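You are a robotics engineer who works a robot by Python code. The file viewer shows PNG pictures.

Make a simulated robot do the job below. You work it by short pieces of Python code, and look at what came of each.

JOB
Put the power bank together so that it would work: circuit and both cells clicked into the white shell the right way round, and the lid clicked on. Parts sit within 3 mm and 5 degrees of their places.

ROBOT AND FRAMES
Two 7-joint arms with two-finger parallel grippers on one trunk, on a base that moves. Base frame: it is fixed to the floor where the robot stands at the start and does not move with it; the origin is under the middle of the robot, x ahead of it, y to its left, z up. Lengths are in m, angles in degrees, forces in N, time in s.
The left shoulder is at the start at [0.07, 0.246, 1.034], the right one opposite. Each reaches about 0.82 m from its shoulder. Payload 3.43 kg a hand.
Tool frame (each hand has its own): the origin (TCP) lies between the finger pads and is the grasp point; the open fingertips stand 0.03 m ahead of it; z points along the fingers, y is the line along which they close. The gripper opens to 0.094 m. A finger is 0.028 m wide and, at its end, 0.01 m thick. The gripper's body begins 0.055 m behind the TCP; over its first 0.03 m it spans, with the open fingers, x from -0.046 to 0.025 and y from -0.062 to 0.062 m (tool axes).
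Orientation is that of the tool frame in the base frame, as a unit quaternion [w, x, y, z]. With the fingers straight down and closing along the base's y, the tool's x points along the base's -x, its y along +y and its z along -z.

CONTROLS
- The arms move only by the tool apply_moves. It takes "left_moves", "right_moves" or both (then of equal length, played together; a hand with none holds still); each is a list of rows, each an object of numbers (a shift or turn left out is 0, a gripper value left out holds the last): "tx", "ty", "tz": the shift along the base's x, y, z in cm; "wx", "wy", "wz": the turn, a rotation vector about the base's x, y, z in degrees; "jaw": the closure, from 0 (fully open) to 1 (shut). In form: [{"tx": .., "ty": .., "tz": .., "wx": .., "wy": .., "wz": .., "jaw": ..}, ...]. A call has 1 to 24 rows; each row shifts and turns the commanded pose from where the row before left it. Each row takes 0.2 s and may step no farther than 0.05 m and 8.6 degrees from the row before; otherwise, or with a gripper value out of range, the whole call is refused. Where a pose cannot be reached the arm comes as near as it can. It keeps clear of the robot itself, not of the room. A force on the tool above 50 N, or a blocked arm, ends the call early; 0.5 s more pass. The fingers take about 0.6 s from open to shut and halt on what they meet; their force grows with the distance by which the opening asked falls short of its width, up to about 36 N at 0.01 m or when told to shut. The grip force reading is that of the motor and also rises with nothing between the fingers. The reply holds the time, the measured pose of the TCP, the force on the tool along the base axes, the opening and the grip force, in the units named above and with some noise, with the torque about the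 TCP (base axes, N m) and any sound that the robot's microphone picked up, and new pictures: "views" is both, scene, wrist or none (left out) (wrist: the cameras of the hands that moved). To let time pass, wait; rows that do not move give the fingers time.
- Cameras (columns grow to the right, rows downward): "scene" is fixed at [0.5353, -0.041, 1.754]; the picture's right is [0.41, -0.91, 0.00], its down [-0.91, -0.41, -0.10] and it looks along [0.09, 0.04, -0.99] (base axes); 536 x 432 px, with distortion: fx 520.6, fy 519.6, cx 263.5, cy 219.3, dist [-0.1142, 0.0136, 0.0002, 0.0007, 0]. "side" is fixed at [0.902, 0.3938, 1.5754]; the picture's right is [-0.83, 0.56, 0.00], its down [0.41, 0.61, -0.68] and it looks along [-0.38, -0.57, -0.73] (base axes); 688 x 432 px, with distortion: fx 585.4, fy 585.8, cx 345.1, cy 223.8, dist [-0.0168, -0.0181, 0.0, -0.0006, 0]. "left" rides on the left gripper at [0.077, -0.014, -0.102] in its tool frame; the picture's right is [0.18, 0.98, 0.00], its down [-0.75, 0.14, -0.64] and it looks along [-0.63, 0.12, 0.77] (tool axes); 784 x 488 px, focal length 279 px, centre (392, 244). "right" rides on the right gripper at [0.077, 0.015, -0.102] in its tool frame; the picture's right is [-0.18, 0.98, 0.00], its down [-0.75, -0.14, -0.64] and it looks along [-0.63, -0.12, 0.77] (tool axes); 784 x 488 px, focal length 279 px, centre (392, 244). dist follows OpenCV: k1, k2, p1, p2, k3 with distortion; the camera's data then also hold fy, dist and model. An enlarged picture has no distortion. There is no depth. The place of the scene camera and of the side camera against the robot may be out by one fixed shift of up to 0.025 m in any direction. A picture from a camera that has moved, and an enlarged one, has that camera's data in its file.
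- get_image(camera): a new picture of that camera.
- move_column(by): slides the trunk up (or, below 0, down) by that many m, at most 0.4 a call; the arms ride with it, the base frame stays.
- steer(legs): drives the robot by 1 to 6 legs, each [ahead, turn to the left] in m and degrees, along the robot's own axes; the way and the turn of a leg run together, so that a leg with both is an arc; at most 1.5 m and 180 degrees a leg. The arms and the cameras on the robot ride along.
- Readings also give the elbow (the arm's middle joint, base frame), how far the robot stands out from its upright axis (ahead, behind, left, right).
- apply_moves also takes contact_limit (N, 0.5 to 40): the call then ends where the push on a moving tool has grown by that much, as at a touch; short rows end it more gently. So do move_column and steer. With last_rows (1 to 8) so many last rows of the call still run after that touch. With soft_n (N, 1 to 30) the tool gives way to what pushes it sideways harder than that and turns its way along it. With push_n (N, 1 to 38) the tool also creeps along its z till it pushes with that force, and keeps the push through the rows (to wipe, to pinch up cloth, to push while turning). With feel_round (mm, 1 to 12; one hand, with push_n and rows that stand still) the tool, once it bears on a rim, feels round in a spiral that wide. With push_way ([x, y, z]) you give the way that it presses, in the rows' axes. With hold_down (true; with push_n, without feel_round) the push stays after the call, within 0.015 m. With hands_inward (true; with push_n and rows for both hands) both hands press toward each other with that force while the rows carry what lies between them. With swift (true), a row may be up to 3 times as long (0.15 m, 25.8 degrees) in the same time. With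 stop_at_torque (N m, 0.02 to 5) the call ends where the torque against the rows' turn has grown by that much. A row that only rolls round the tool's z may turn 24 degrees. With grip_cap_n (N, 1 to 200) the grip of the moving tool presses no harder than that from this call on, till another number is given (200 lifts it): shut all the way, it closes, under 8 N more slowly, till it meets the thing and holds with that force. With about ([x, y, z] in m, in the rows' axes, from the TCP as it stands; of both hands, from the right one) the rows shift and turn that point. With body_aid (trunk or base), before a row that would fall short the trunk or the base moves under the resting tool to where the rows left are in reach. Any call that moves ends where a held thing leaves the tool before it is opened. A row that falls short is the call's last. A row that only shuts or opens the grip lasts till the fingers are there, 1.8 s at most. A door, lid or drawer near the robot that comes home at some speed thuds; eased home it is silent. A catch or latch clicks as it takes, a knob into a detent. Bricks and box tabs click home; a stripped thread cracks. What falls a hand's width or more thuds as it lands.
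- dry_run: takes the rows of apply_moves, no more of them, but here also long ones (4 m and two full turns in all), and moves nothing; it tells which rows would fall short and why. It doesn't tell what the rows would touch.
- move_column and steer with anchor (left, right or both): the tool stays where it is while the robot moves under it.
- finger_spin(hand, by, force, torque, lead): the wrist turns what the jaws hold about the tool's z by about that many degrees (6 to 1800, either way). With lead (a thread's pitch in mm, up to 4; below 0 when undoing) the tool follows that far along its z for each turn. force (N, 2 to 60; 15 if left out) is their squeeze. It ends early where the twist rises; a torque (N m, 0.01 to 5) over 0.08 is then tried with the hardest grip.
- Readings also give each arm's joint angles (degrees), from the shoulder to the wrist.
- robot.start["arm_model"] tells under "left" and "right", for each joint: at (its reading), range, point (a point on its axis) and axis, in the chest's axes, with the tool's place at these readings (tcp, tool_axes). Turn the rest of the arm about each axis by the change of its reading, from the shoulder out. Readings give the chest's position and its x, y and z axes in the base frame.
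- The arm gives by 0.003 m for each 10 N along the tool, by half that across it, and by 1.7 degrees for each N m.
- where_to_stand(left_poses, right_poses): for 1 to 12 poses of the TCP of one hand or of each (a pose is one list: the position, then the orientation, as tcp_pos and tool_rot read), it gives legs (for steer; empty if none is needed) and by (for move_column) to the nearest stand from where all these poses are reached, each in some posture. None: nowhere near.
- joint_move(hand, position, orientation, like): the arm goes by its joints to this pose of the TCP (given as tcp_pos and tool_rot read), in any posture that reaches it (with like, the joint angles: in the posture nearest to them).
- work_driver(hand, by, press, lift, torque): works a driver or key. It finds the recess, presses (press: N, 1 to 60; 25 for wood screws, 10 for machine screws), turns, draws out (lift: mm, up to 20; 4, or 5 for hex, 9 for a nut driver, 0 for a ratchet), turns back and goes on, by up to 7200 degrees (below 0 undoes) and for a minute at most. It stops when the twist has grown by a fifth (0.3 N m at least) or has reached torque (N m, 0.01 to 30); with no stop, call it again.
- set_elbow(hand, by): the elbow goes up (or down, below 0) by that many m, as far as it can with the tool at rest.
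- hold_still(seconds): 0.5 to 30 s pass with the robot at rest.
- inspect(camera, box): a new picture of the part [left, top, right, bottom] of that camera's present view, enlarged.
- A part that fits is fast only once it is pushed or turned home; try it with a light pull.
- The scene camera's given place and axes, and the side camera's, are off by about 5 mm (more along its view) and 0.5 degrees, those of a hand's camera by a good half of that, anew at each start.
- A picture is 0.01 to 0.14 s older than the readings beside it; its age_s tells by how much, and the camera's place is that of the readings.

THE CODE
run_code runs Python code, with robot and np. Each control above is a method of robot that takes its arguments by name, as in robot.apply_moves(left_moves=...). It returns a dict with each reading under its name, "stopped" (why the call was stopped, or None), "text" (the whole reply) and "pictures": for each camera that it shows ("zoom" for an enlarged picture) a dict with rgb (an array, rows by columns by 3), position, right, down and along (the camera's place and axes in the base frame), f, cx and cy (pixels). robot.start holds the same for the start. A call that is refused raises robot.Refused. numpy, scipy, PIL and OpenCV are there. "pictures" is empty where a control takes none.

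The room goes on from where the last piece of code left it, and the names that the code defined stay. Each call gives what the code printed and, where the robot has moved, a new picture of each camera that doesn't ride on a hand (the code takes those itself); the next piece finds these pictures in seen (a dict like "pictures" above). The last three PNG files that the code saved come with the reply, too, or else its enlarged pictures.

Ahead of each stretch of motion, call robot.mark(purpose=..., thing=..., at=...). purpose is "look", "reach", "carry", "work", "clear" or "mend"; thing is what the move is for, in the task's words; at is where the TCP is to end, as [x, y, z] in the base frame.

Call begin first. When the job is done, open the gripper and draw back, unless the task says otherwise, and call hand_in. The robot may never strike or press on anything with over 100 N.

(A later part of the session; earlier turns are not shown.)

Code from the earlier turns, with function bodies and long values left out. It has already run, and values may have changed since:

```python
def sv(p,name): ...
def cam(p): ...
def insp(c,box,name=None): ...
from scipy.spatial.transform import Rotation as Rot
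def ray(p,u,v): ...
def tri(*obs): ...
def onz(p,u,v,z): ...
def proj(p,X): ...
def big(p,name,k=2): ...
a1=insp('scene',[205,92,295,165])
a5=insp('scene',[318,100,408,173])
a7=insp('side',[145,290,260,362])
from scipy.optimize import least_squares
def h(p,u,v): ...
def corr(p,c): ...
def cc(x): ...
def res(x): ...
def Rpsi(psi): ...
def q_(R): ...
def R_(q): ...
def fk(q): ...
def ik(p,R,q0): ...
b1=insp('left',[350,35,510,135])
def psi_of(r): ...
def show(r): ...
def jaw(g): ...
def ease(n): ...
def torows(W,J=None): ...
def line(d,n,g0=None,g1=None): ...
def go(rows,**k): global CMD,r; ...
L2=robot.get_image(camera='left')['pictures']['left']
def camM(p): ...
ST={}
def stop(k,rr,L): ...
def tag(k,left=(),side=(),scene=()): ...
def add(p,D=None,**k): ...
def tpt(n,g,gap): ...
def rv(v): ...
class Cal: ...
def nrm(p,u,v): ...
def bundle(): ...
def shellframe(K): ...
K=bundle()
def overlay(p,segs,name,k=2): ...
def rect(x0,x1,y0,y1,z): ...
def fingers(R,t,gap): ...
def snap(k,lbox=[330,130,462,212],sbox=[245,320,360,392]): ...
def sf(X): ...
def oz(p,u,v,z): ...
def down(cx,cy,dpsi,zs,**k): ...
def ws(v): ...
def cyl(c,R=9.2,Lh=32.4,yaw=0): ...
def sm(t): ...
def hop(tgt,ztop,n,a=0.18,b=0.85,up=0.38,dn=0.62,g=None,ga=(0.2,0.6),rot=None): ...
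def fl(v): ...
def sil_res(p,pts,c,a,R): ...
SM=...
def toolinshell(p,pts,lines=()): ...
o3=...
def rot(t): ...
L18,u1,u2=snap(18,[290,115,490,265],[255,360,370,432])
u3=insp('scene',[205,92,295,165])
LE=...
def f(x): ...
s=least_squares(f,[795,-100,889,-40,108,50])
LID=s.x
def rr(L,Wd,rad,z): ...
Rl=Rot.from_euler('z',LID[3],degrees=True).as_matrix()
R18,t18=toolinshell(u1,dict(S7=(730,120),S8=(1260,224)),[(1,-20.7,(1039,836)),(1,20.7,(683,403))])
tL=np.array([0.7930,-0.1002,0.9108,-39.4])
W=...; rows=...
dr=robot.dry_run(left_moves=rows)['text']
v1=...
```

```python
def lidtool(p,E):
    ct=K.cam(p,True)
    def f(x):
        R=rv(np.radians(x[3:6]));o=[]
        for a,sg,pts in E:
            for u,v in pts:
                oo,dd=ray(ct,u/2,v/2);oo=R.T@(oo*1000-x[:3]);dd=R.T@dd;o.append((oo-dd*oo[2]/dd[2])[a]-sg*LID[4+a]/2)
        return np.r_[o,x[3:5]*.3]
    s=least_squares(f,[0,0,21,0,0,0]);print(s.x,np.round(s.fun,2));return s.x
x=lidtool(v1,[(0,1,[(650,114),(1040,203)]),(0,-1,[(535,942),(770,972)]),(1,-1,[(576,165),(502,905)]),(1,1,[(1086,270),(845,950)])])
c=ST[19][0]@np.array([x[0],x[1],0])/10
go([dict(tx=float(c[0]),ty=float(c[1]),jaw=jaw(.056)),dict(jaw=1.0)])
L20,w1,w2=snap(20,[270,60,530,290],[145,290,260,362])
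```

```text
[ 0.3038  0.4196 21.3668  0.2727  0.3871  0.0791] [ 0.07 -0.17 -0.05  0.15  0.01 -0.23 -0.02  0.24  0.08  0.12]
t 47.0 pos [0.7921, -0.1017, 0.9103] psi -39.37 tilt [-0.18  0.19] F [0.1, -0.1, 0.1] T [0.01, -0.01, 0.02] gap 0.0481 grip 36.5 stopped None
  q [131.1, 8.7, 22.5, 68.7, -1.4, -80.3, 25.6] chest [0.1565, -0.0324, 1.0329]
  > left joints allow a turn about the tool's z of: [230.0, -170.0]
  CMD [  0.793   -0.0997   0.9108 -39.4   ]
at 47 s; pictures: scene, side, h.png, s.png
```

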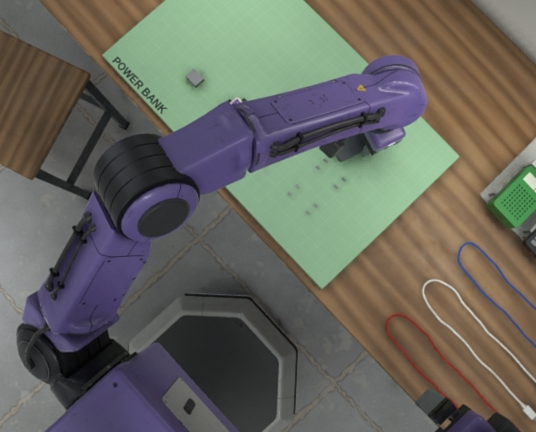

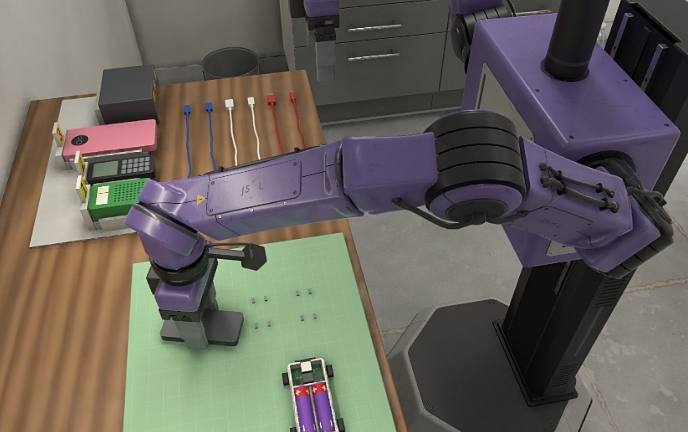

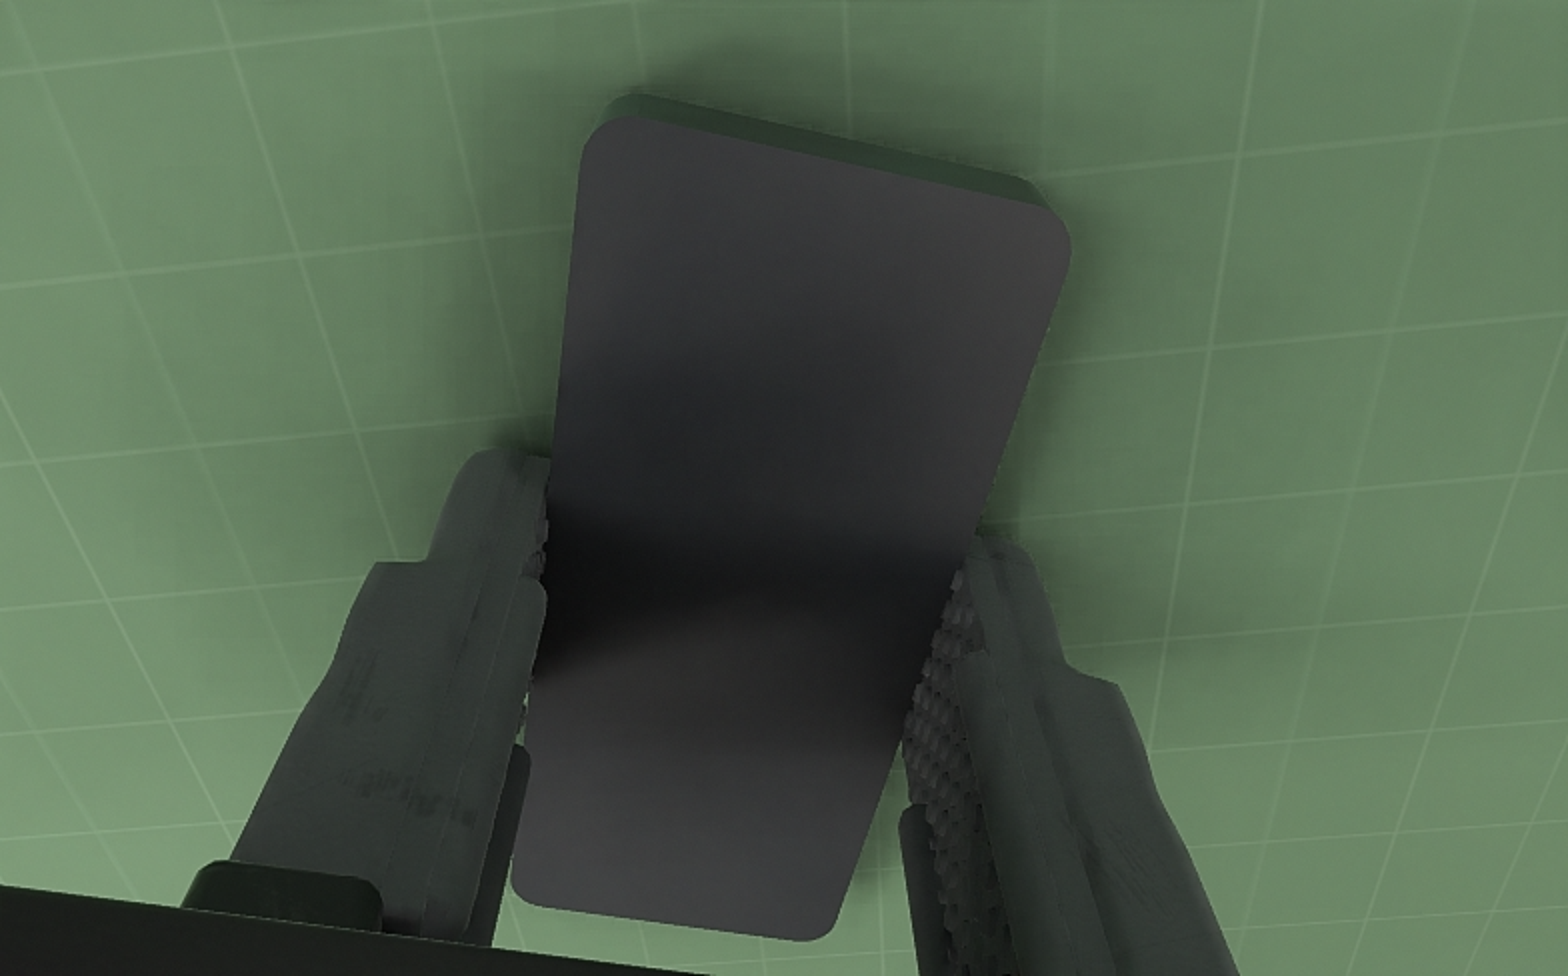

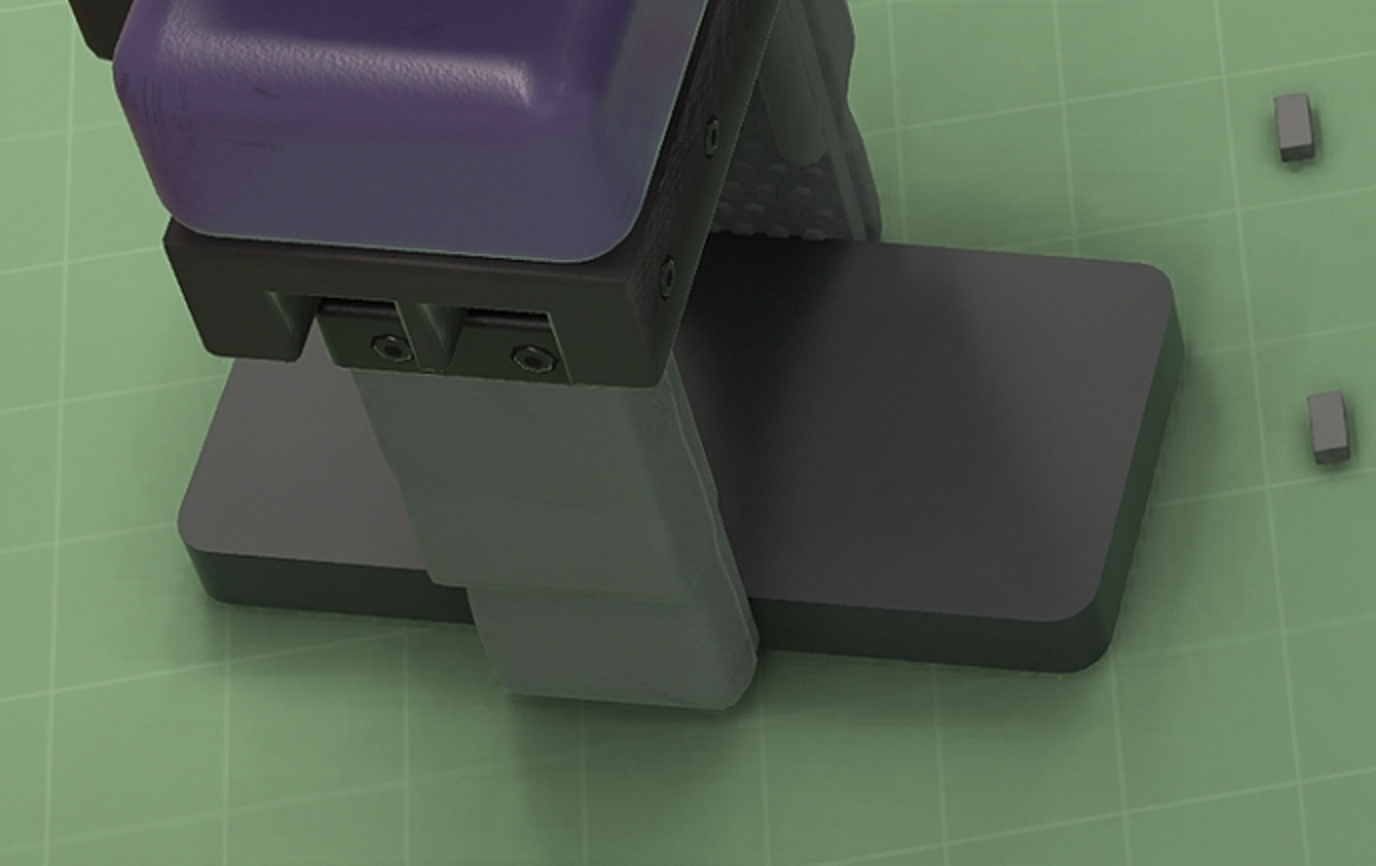

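```python
xl=lidtool(w1,[(0,1,[(650,118),(1025,203)]),(0,-1,[(540,906),(795,940)]),(1,-1,[(580,165),(553,450),(511,872)]),(1,1,[(1068,265),(976,530),(836,918)])])
t=np.r_[ws([-xl[0],0,37.5]),-112.55+xl[5]]
rows,W=hop(t,0.95,18,a=0.08,b=0.86,up=0.3,dn=0.72,rot=lambda t:0.6*np.clip((t-.12)/.7,0,1)+0.4*sm((t-.12)/.7))
dr=robot.dry_run(left_moves=rows)['text'];print(dr,max(abs(x['wz']) for x in rows));print(W[:4],W[-6:])
if dr.startswith('every row'):
    robot.mark(purpose='carry',thing='lid',at=fl(ws([0,0,30])))
    go(rows)
    L21,x1,x2=snap(21,[330,55,480,150],[255,360,370,432])
    x3=insp('scene',[215,100,305,173]); big(x3,'a1.png');tag(21,scene=[x3])
```

```text
[-0.4425  0.0398 20.8472  0.0811  0.3368  0.1613] [ 0.05 -0.1  -0.01  0.07 -0.04  0.03 -0.1  -0.12  0.18  0.05  0.02  0.1 ]
every row is in reach 6.943862796453111
[[  0.793   -0.0997   0.9108 -39.4   ]
 [  0.793   -0.0997   0.9143 -39.4   ]
 [  0.7927  -0.0989   0.9229 -39.4   ]
 [  0.7907  -0.0936   0.9337 -42.6915]] [[   0.7311    0.064     0.95   -104.7217]
 [   0.7276    0.0732    0.9479 -109.4413]
 [   0.7257    0.0781    0.943  -112.3887]
 [   0.7255    0.0787    0.9373 -112.3887]
 [   0.7255    0.0787    0.9326 -112.3887]
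 [   0.7255    0.0787    0.9306 -112.3887]]
t 51.1 pos [0.7257, 0.0777, 0.9295] psi -112.02 tilt [0.25 0.03] F [0.0, 0.4, -0.7] T [0.01, 0.03, 0.0] gap 0.0481 grip 35.7 stopped None
  q [154.3, 48.8, 22.8, 105.7, -30.9, -86.7, -35.4] chest [0.1576, -0.0321, 1.0336]
  > left joints allow a turn about the tool's z of: [160.0, -270.0]
  CMD [   0.7255    0.0787    0.9306 -112.3887]
at 51 s; pictures: scene, side, h.png, s.png, a1.png
```

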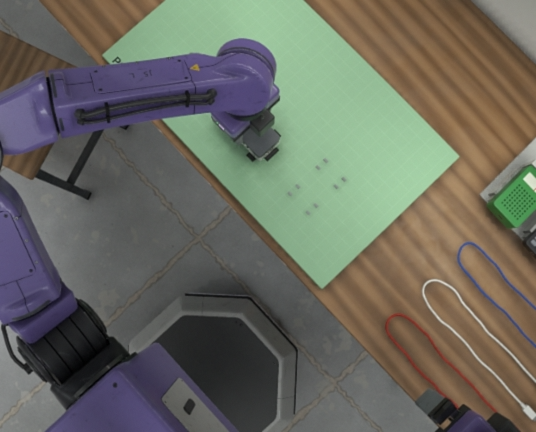

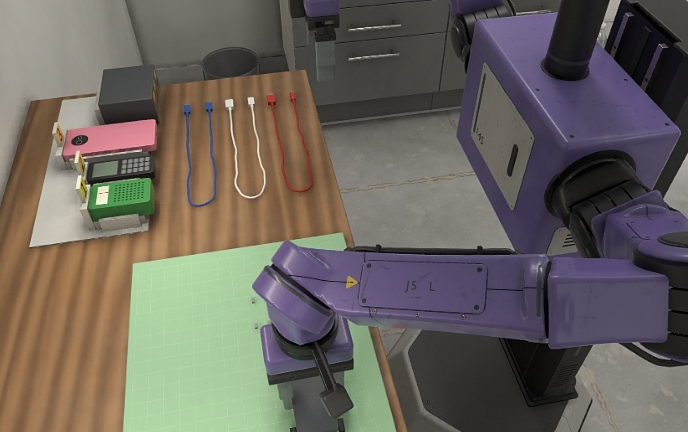

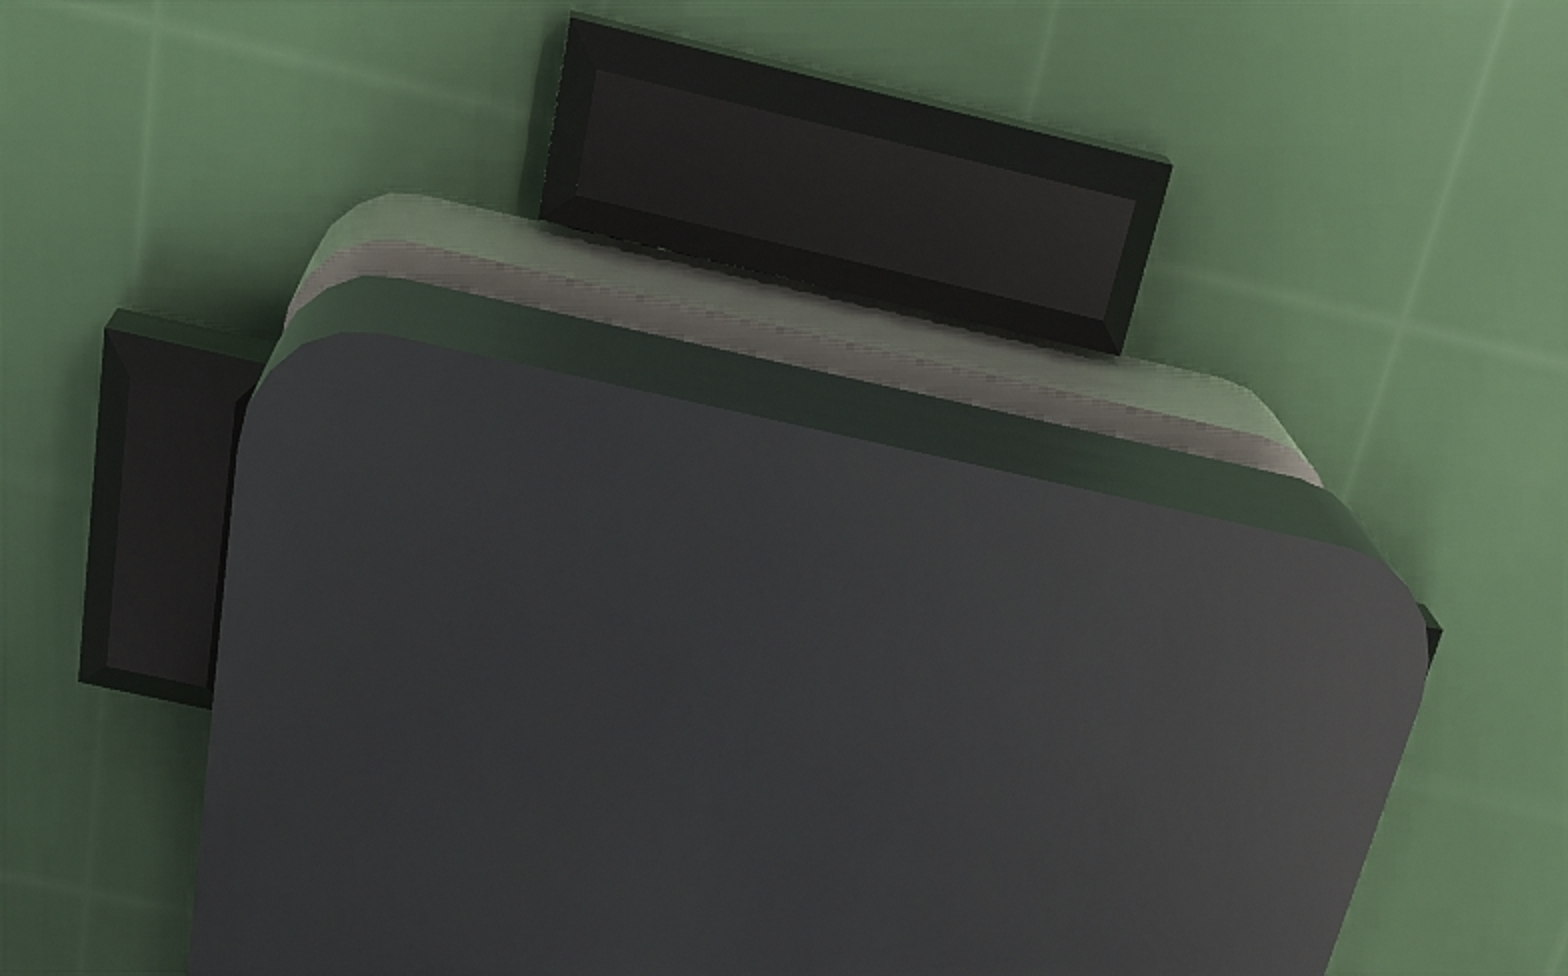

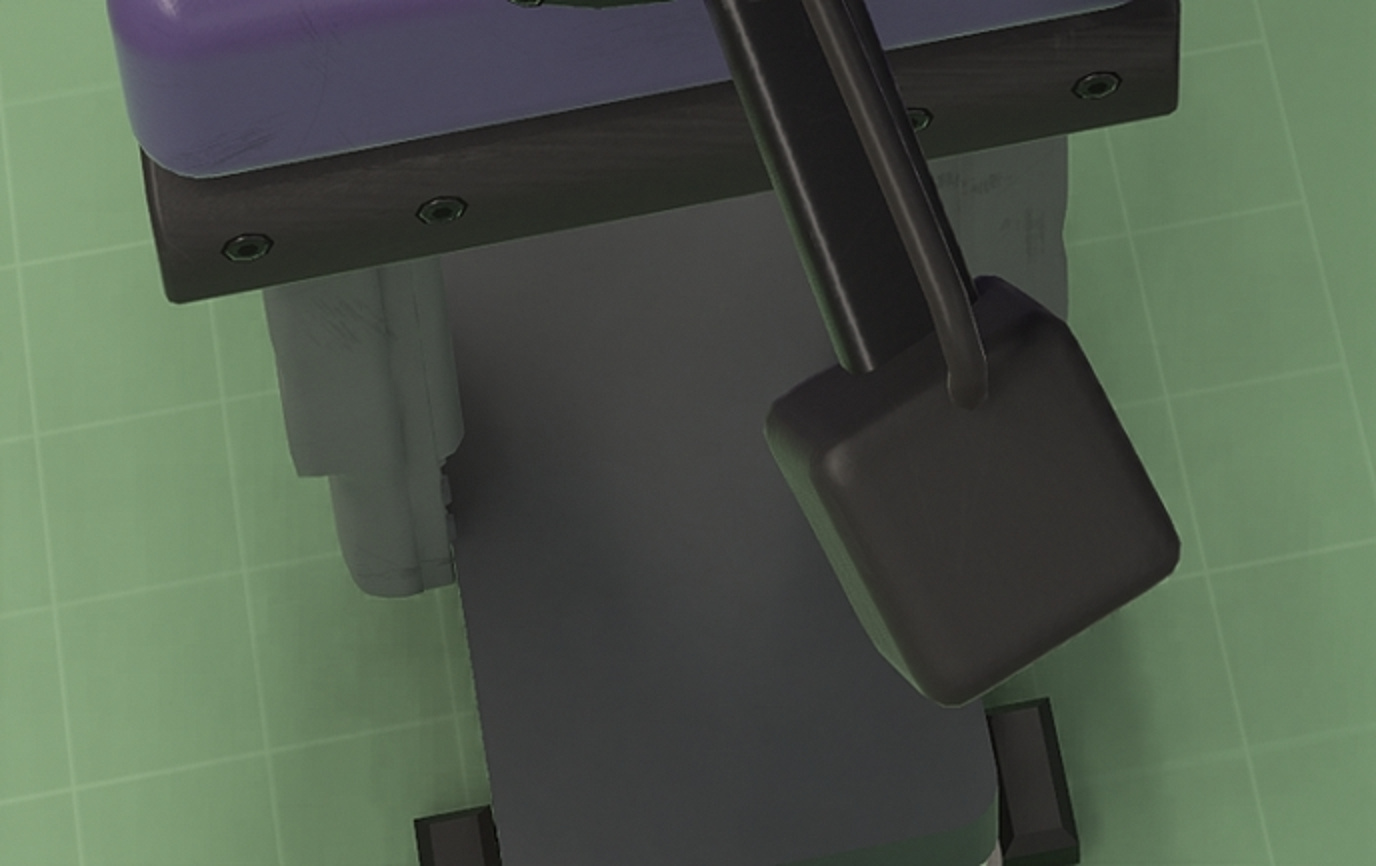

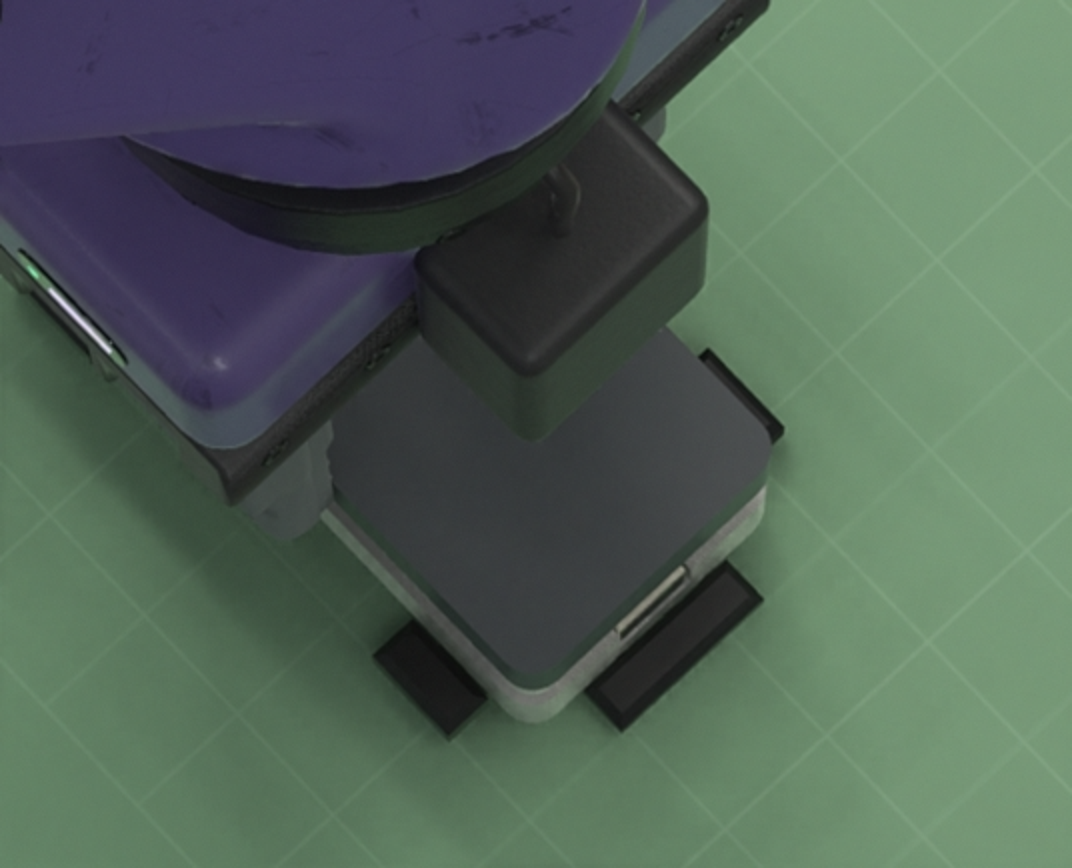

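```python
# shell's present pose against the first pictures
A0=np.array([oz(a1,*uv,0) for uv in[(173,277),(386,83),(702,415),(489,610),(860,580),(647,777)]])
A1=np.array([oz(o3,*uv,0) for uv in[(175,276),(385,82),(700,411),(491,605),(862,575),(650,771)]])
sh=least_squares(lambda x:(A0@rv([0,0,x[2]]).T+[x[0],x[1],0]-A1).ravel(),[0,0,0]).x;print(sh,np.degrees(sh[2]))
def cur(X): return rv([0,0,sh[2]]).T@(X-[sh[0],sh[1],0])
for n,ub,ua in[('F1',(1492,485),(157,211)),('F2',(1398,733),(297,84)),('F3',(1438,272),(134,373)),('F4',(1297,240),(209,452)),('F5',(1225,869),(468,70))]:
    X,e=tri(h(K.cam(b1),*ub),h(K.cam(a1),*ua));SM[n]=tuple(cur(sf(X)));print(n,cur(sf(X)),e)
x4=insp('left',[270,50,530,290]);tag(21,[x4]);big(x4,'h.png')
zF=np.mean([SM['F%d'%i][2] for i in range(1,6)])
for n,ub in[('F1',(1492,485)),('F2',(1398,733)),('F3',(1438,272)),('F4',(1297,240)),('F5',(1225,869))]: SM[n]=tuple(cur(oz(b1,*ub,zF)))
R21,t21=toolinshell(x1,dict(F1=(570,17),F2=(1172,166),F3=(105,329),F4=(79,682),F5=(1443,630)))
Rlid=R21@rv(np.radians(xl[3:]));clid=R21@xl[:3]+t21;print(t21,'lid',clid,np.degrees(Rlid[:,0]))
overlay(K.cam(x1,True),[((rr(LID[4],LID[5],5,z)-t21)@R21/1000,(255,255,0)) for z in(-3,-15.7)]+[((rr(LID[4],LID[5],5,z)@rv(np.radians(xl[3:])).T+xl[:3])/1000,(255,0,0)) for z in(0,11.3)],'o1.png')
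def uncur(X): return X@rv([0,0,sh[2]]).T+[sh[0],sh[1],0]
overlay(K.cam(x3),[(ws(uncur(rr(LID[4],LID[5],5,z))),(255,255,0)) for z in(-15.7,clid[2])],'o2.png',3)
for uv in[(560,665),(755,468),(345,485),(505,665),(670,330),(760,422)]: print(cur(oz(x3,*uv,clid[2])))
for uv in[(462,620),(497,850),(983,710),(995,780)]: print(cur(oz(x2,*uv,clid[2])))
```

```text
[ 0.2916 -0.4332  0.0059] 0.3396187897345998
F1 [ 61.8987  13.9854 -12.8939] [0.0, 0.0]
F2 [ 61.062  -13.3477 -10.5046] [0.1, 0.1]
F3 [45.6875 33.2066 -9.774 ] [0.0, 0.0]
F4 [ 30.6545  32.8187 -14.7898] [0.4, 0.4]
F5 [ 45.0133 -32.2317  -8.5113] [0.1, 0.1]
corr [ 0.1049  2.1902 -0.7399  3.0603 -0.4797 -0.4698] res [ -1.8   7.6   0.1   5.4   0.3 -10.9  -1.8   3.7   3.   -6.6   0.1   3.1  -1.1   1.   -0.2  -0.2]
[ 0.1526 -0.4005 36.0697] lid [-0.228  -0.439  15.2213] [57.2928  0.2912  0.5057]
[-53.5872  18.9034  15.2213]
[-51.9986 -19.9759  15.2213]
[-14.4816  23.1192  15.2213]
[-48.3355  24.4455  15.2213]
[-29.6067 -24.9121  15.2213]
[-47.7411 -24.9899  15.2213]
[ 21.8679 -24.9615  15.2213]
[ 46.0645 -25.0287  15.2213]
[41.6607 24.2523 15.2213]
[48.9639 24.0108 15.2213]
at 51 s; pictures: h.png, o1.png, o2.png
```

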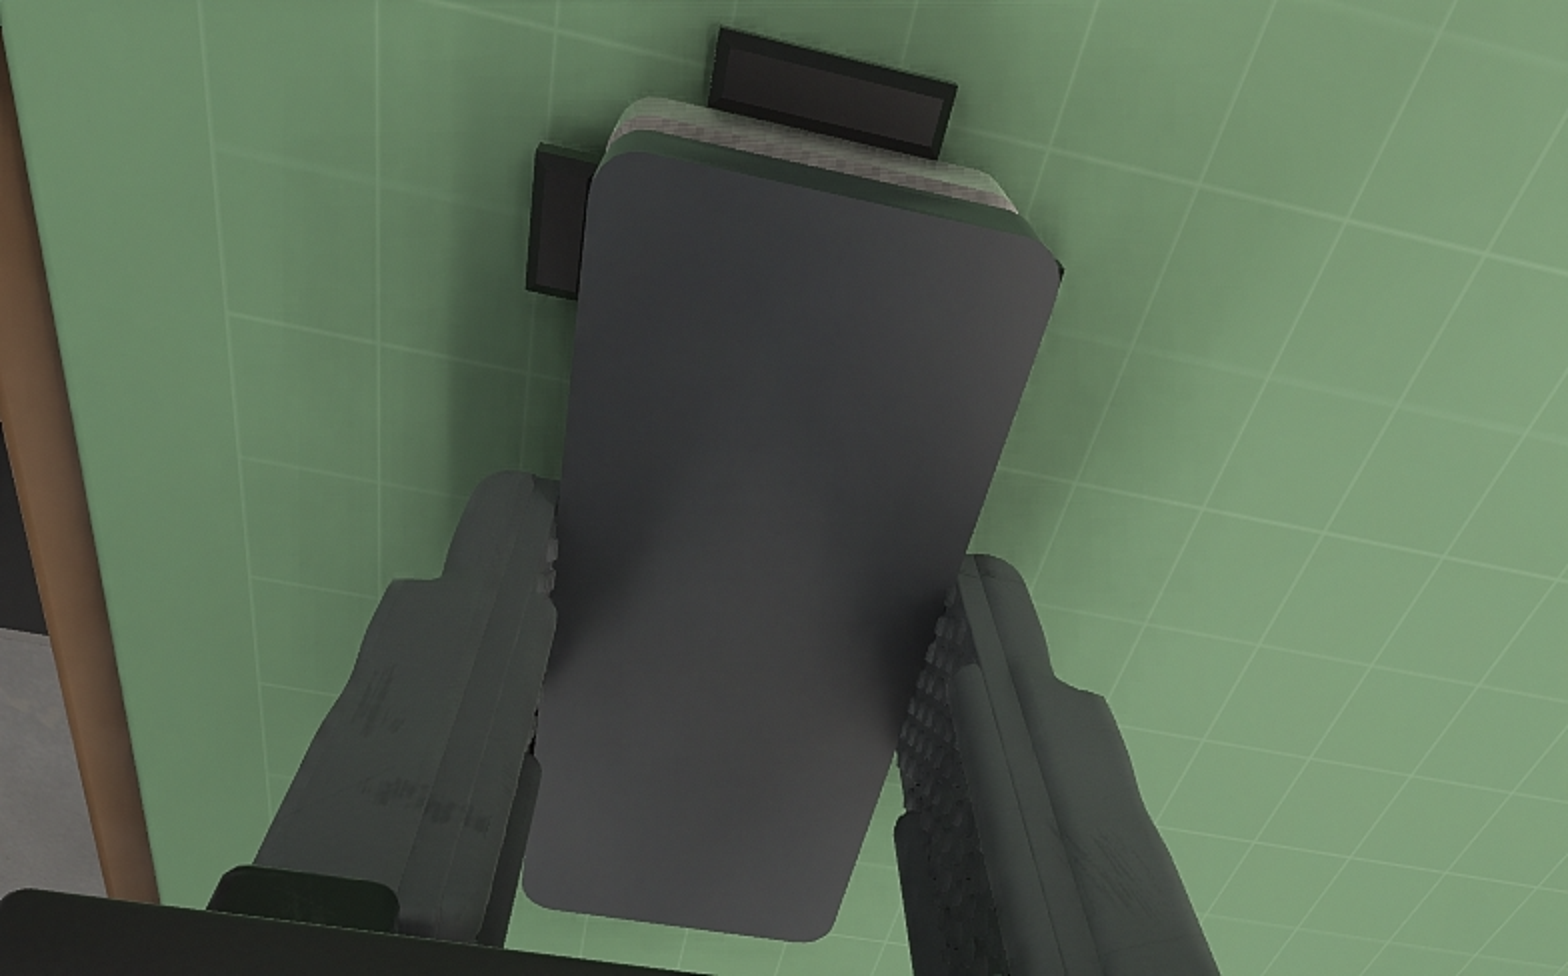

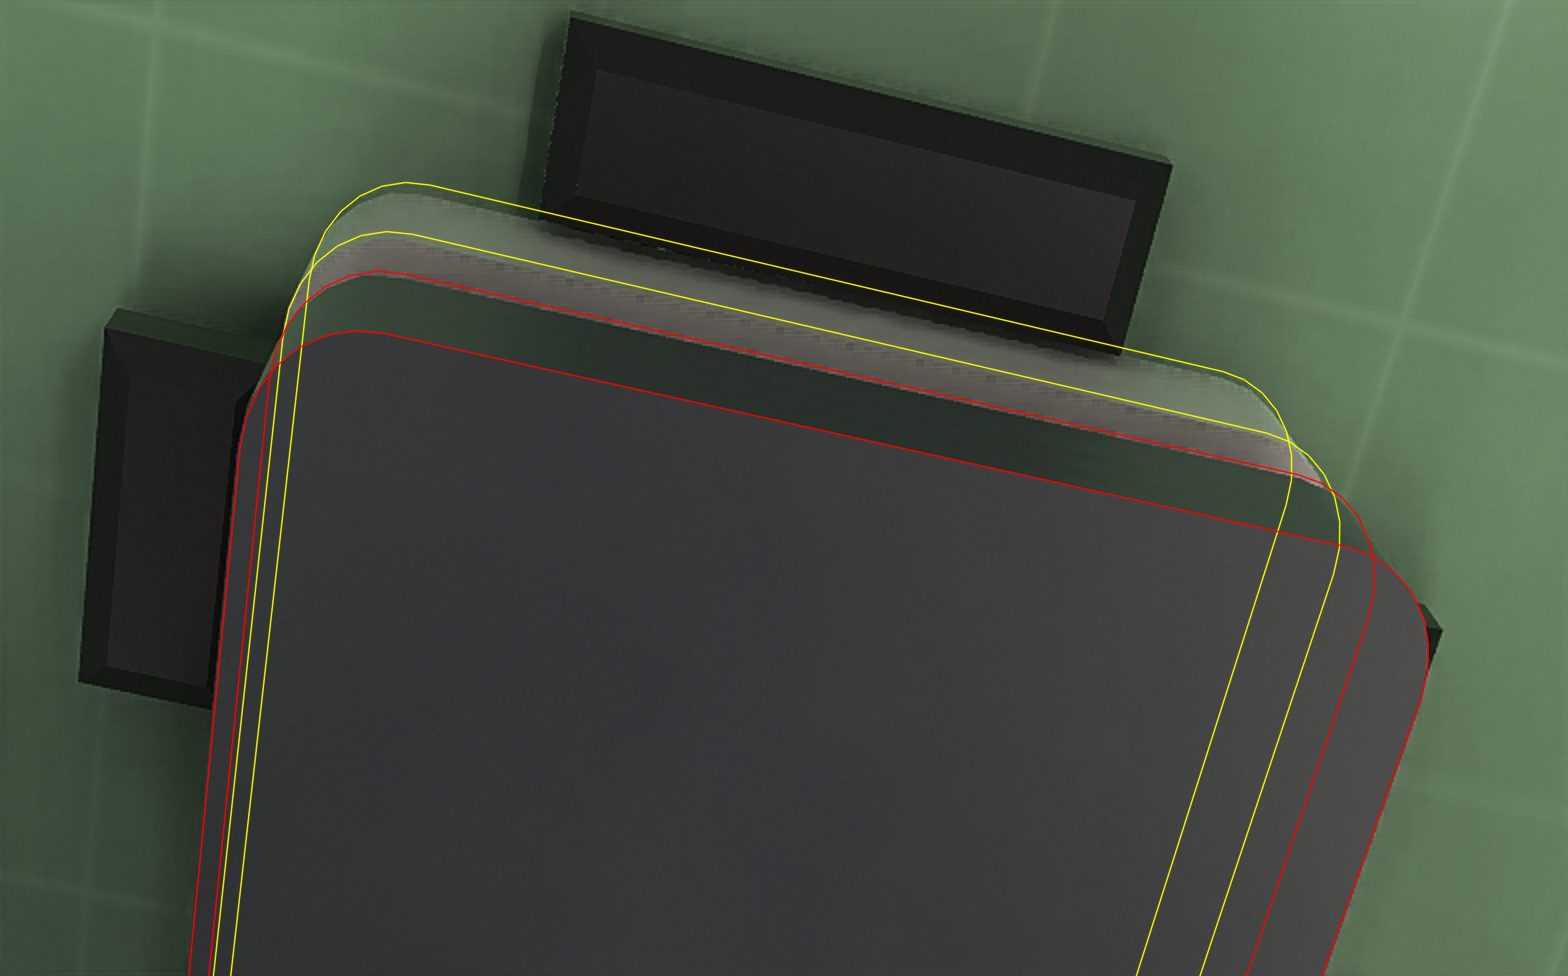

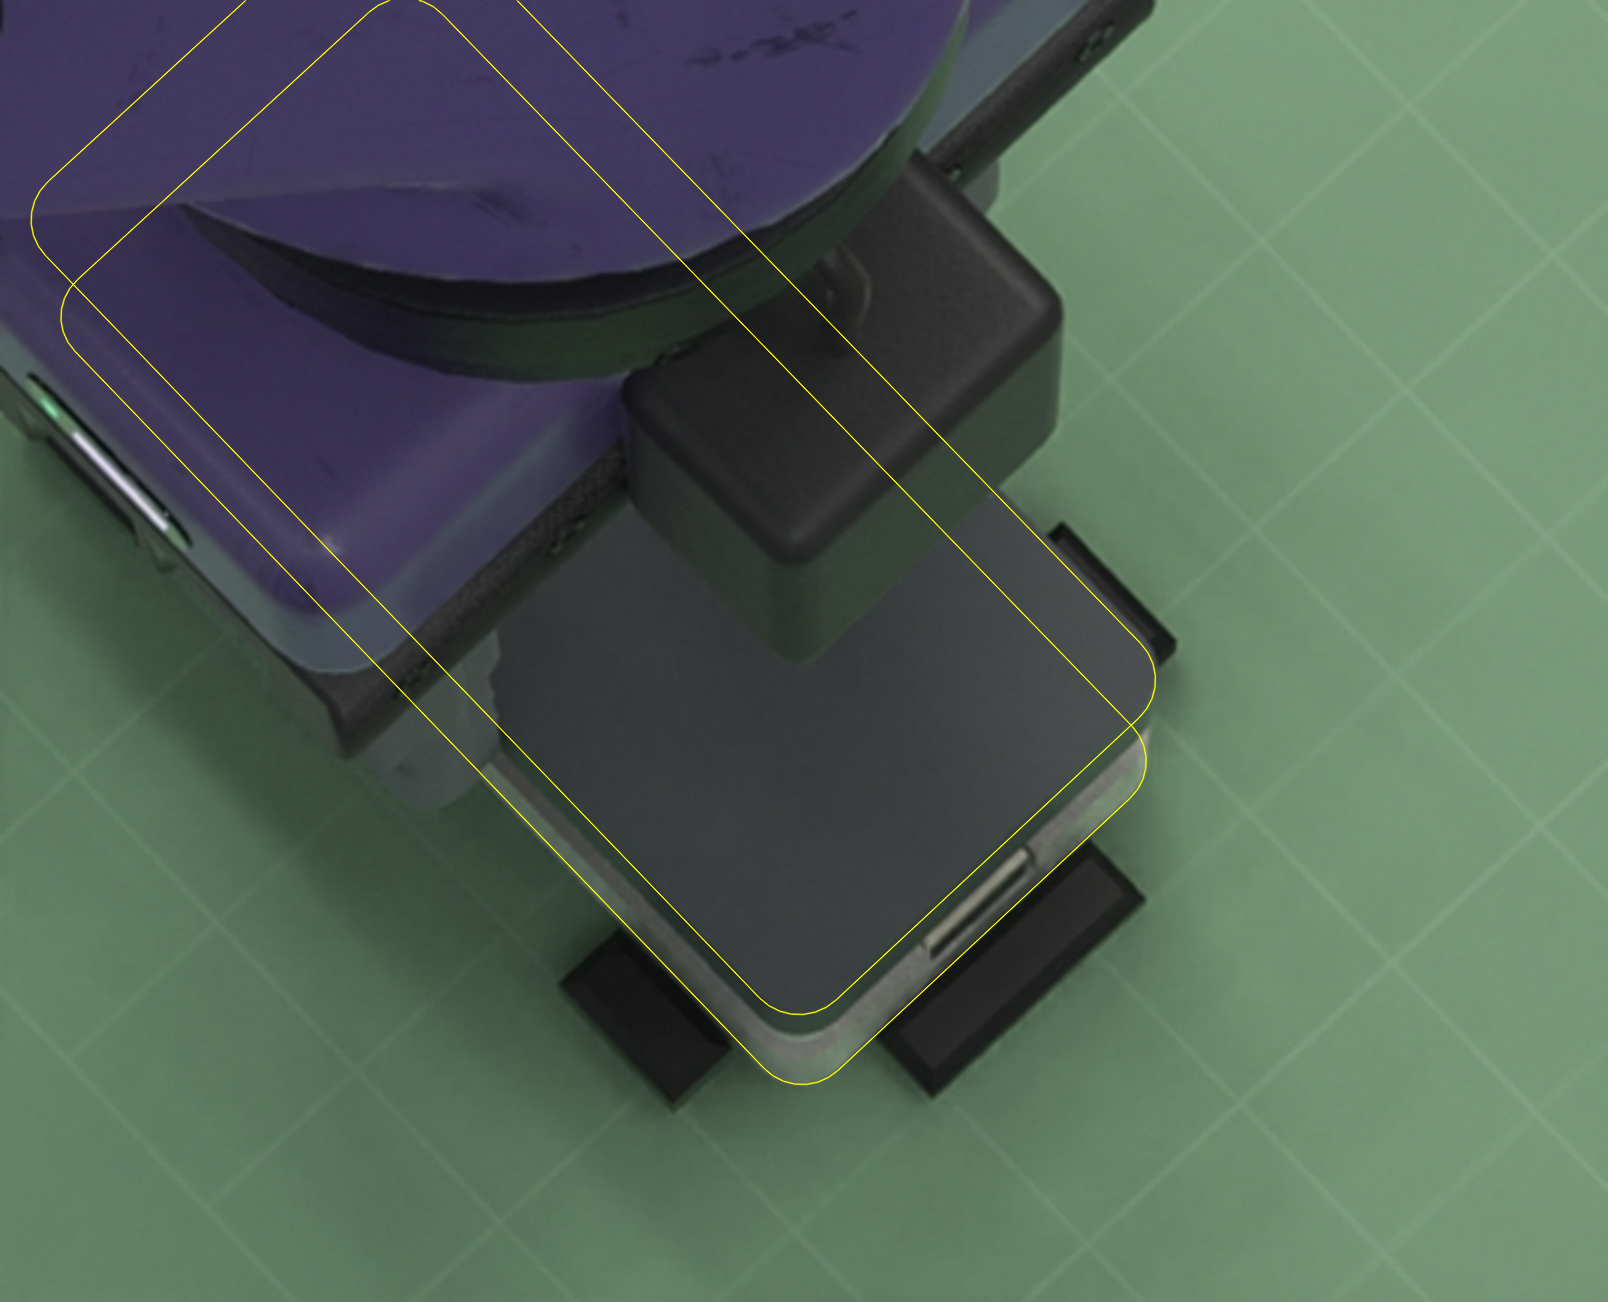

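```python
robot.mark(purpose='carry',thing='lid',at=fl(ws([0,0,29.3])))
down(0.35,0.35,-0.05,[0.8,2,3.5,5,6.5,8,9.5],contact_limit=6)
L22,y1,y2=snap(22,[330,55,480,150],[255,360,370,432])
y3=insp('scene',[215,100,305,173]); big(y3,'a1.png');tag(22,scene=[y3])
```

```text
t 52.8 pos [0.7259, 0.0791, 0.9221] psi -112.02 tilt [0.25 0.03] F [0.2, 0.1, 5.7] T [0.04, 0.06, 0.03] gap 0.0481 grip 35.8 stopped None
  q [153.7, 49.0, 22.5, 106.1, -32.0, -85.5, -35.7] chest [0.1571, -0.0319, 1.0337]
  > left joints allow a turn about the tool's z of: [150.0, -270.0]
  CMD [   0.7253    0.0791    0.9211 -112.4387]
at 53 s; pictures: scene, side, h.png, s.png, a1.png
```

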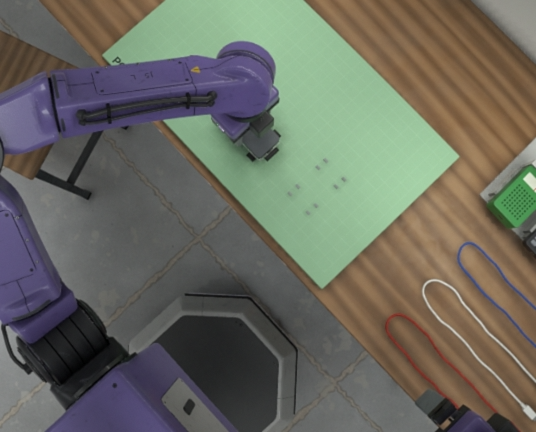

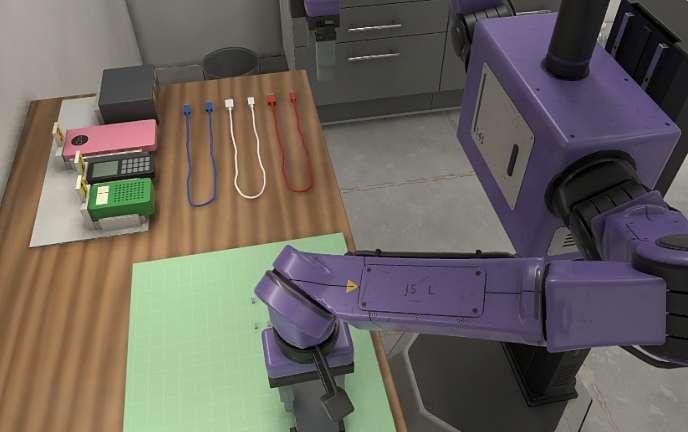

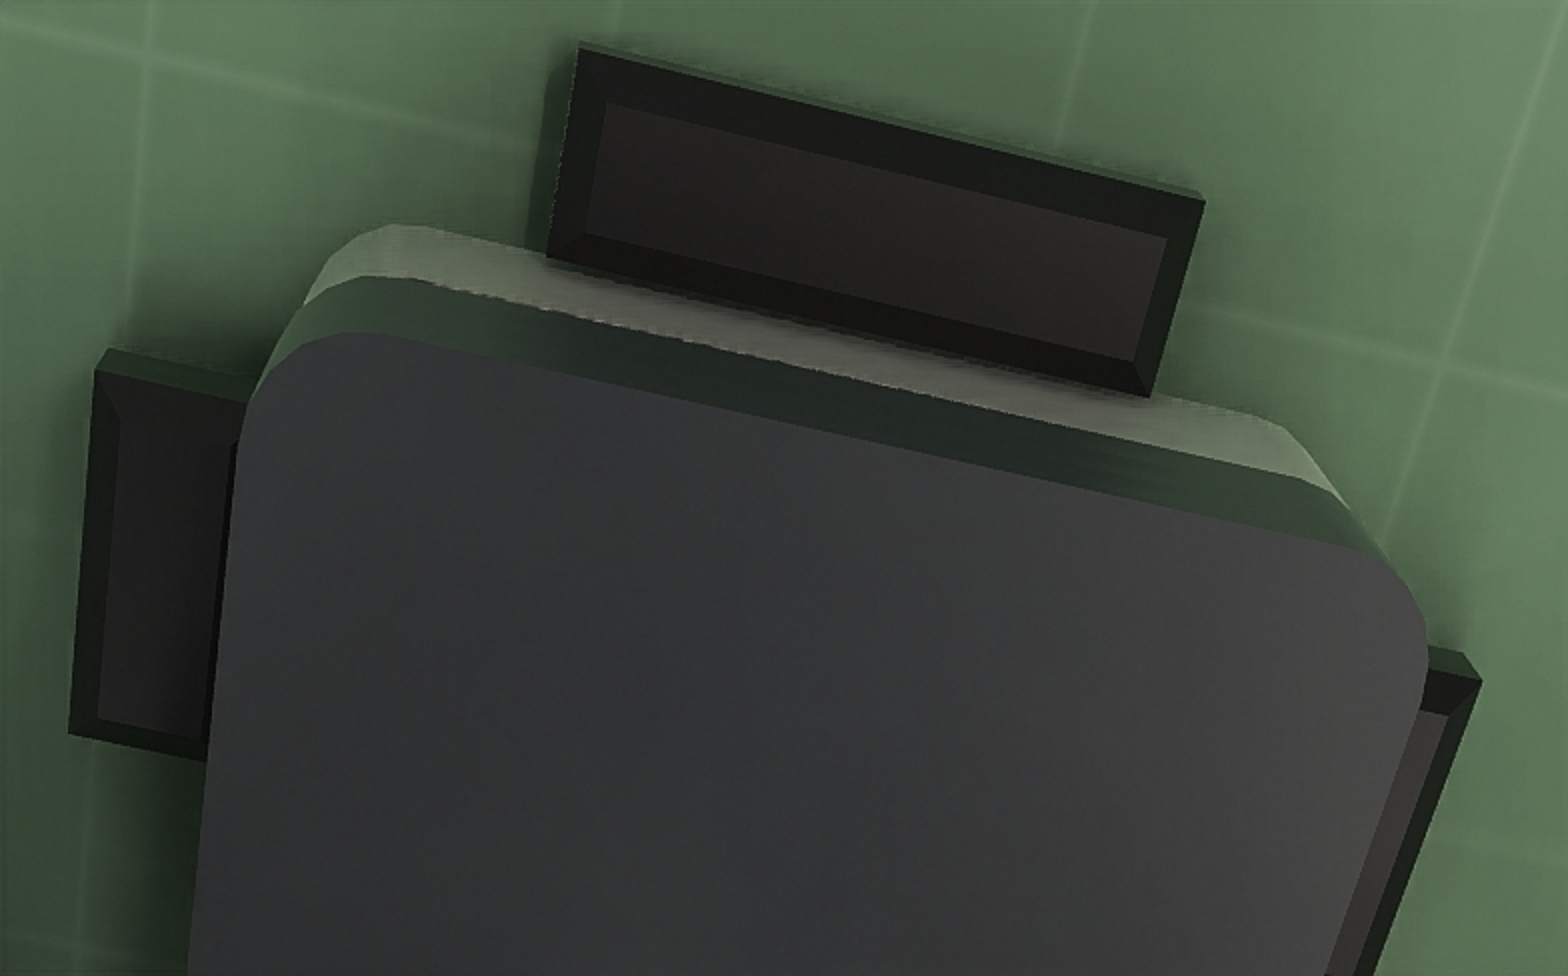

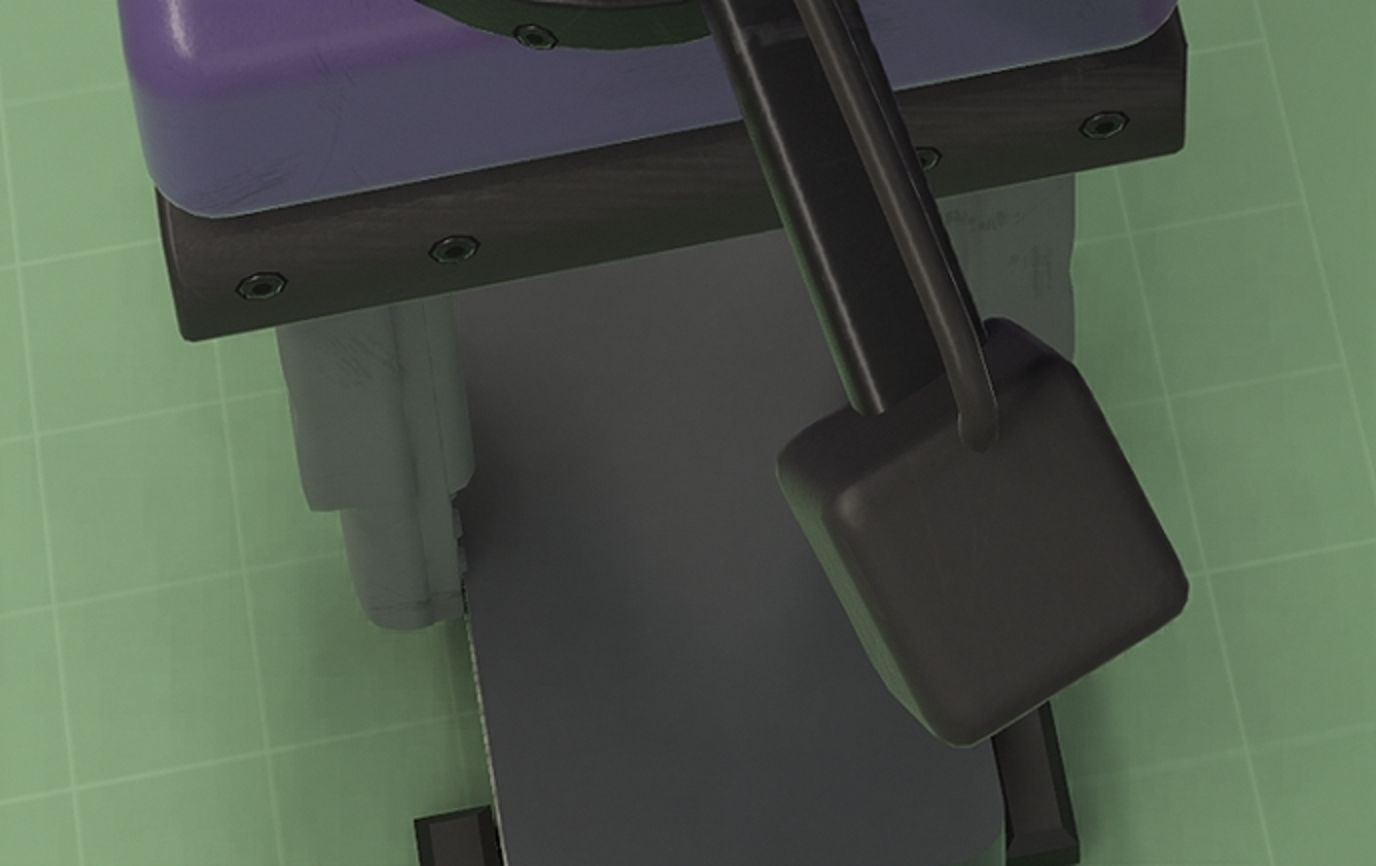

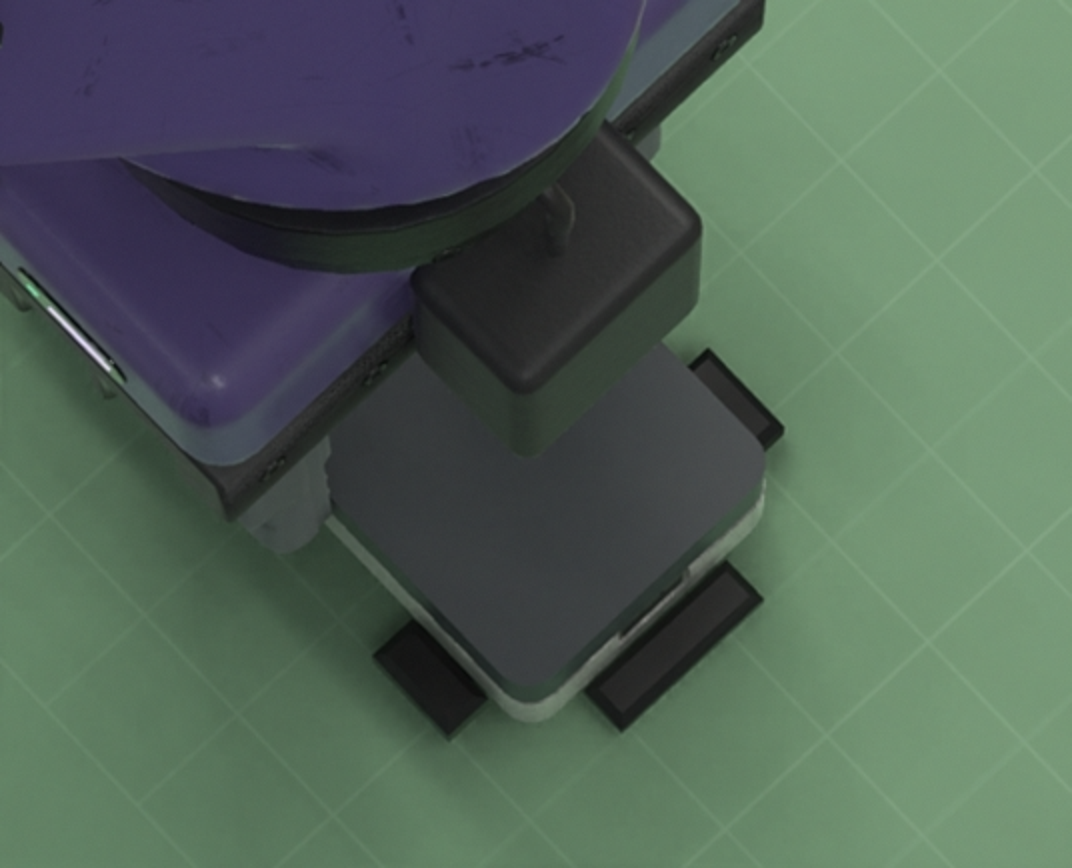

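```python
robot.mark(purpose='work',thing='lid',at=fl(ws([0,0,28.5])))
go([dict(tz=-.15)]*4+[dict(),dict()],contact_limit=22)
L23,y4,y5=snap(23,[330,55,480,150],[255,360,370,432])
y6=insp('scene',[215,100,305,173]); big(y6,'a1.png');tag(23,scene=[y6])
```

```text
t 54.1 pos [0.7261, 0.0793, 0.9216] psi -112.17 tilt [0.25 0.03] F [2.4, 0.4, 16.3] T [0.12, 0.17, 0.0] gap 0.0481 grip 35.6 stopped None
  q [153.4, 48.9, 22.5, 106.0, -32.1, -85.2, -35.9] chest [0.1564, -0.032, 1.0346]
  > left_mean force: [2.25, 1.81, 15.36]
  > left joints allow a turn about the tool's z of: [150.0, -270.0]
  > heard: snap
  CMD [   0.7253    0.0791    0.9151 -112.4387]
at 54 s; pictures: scene, side, h.png, s.png, a1.png
```

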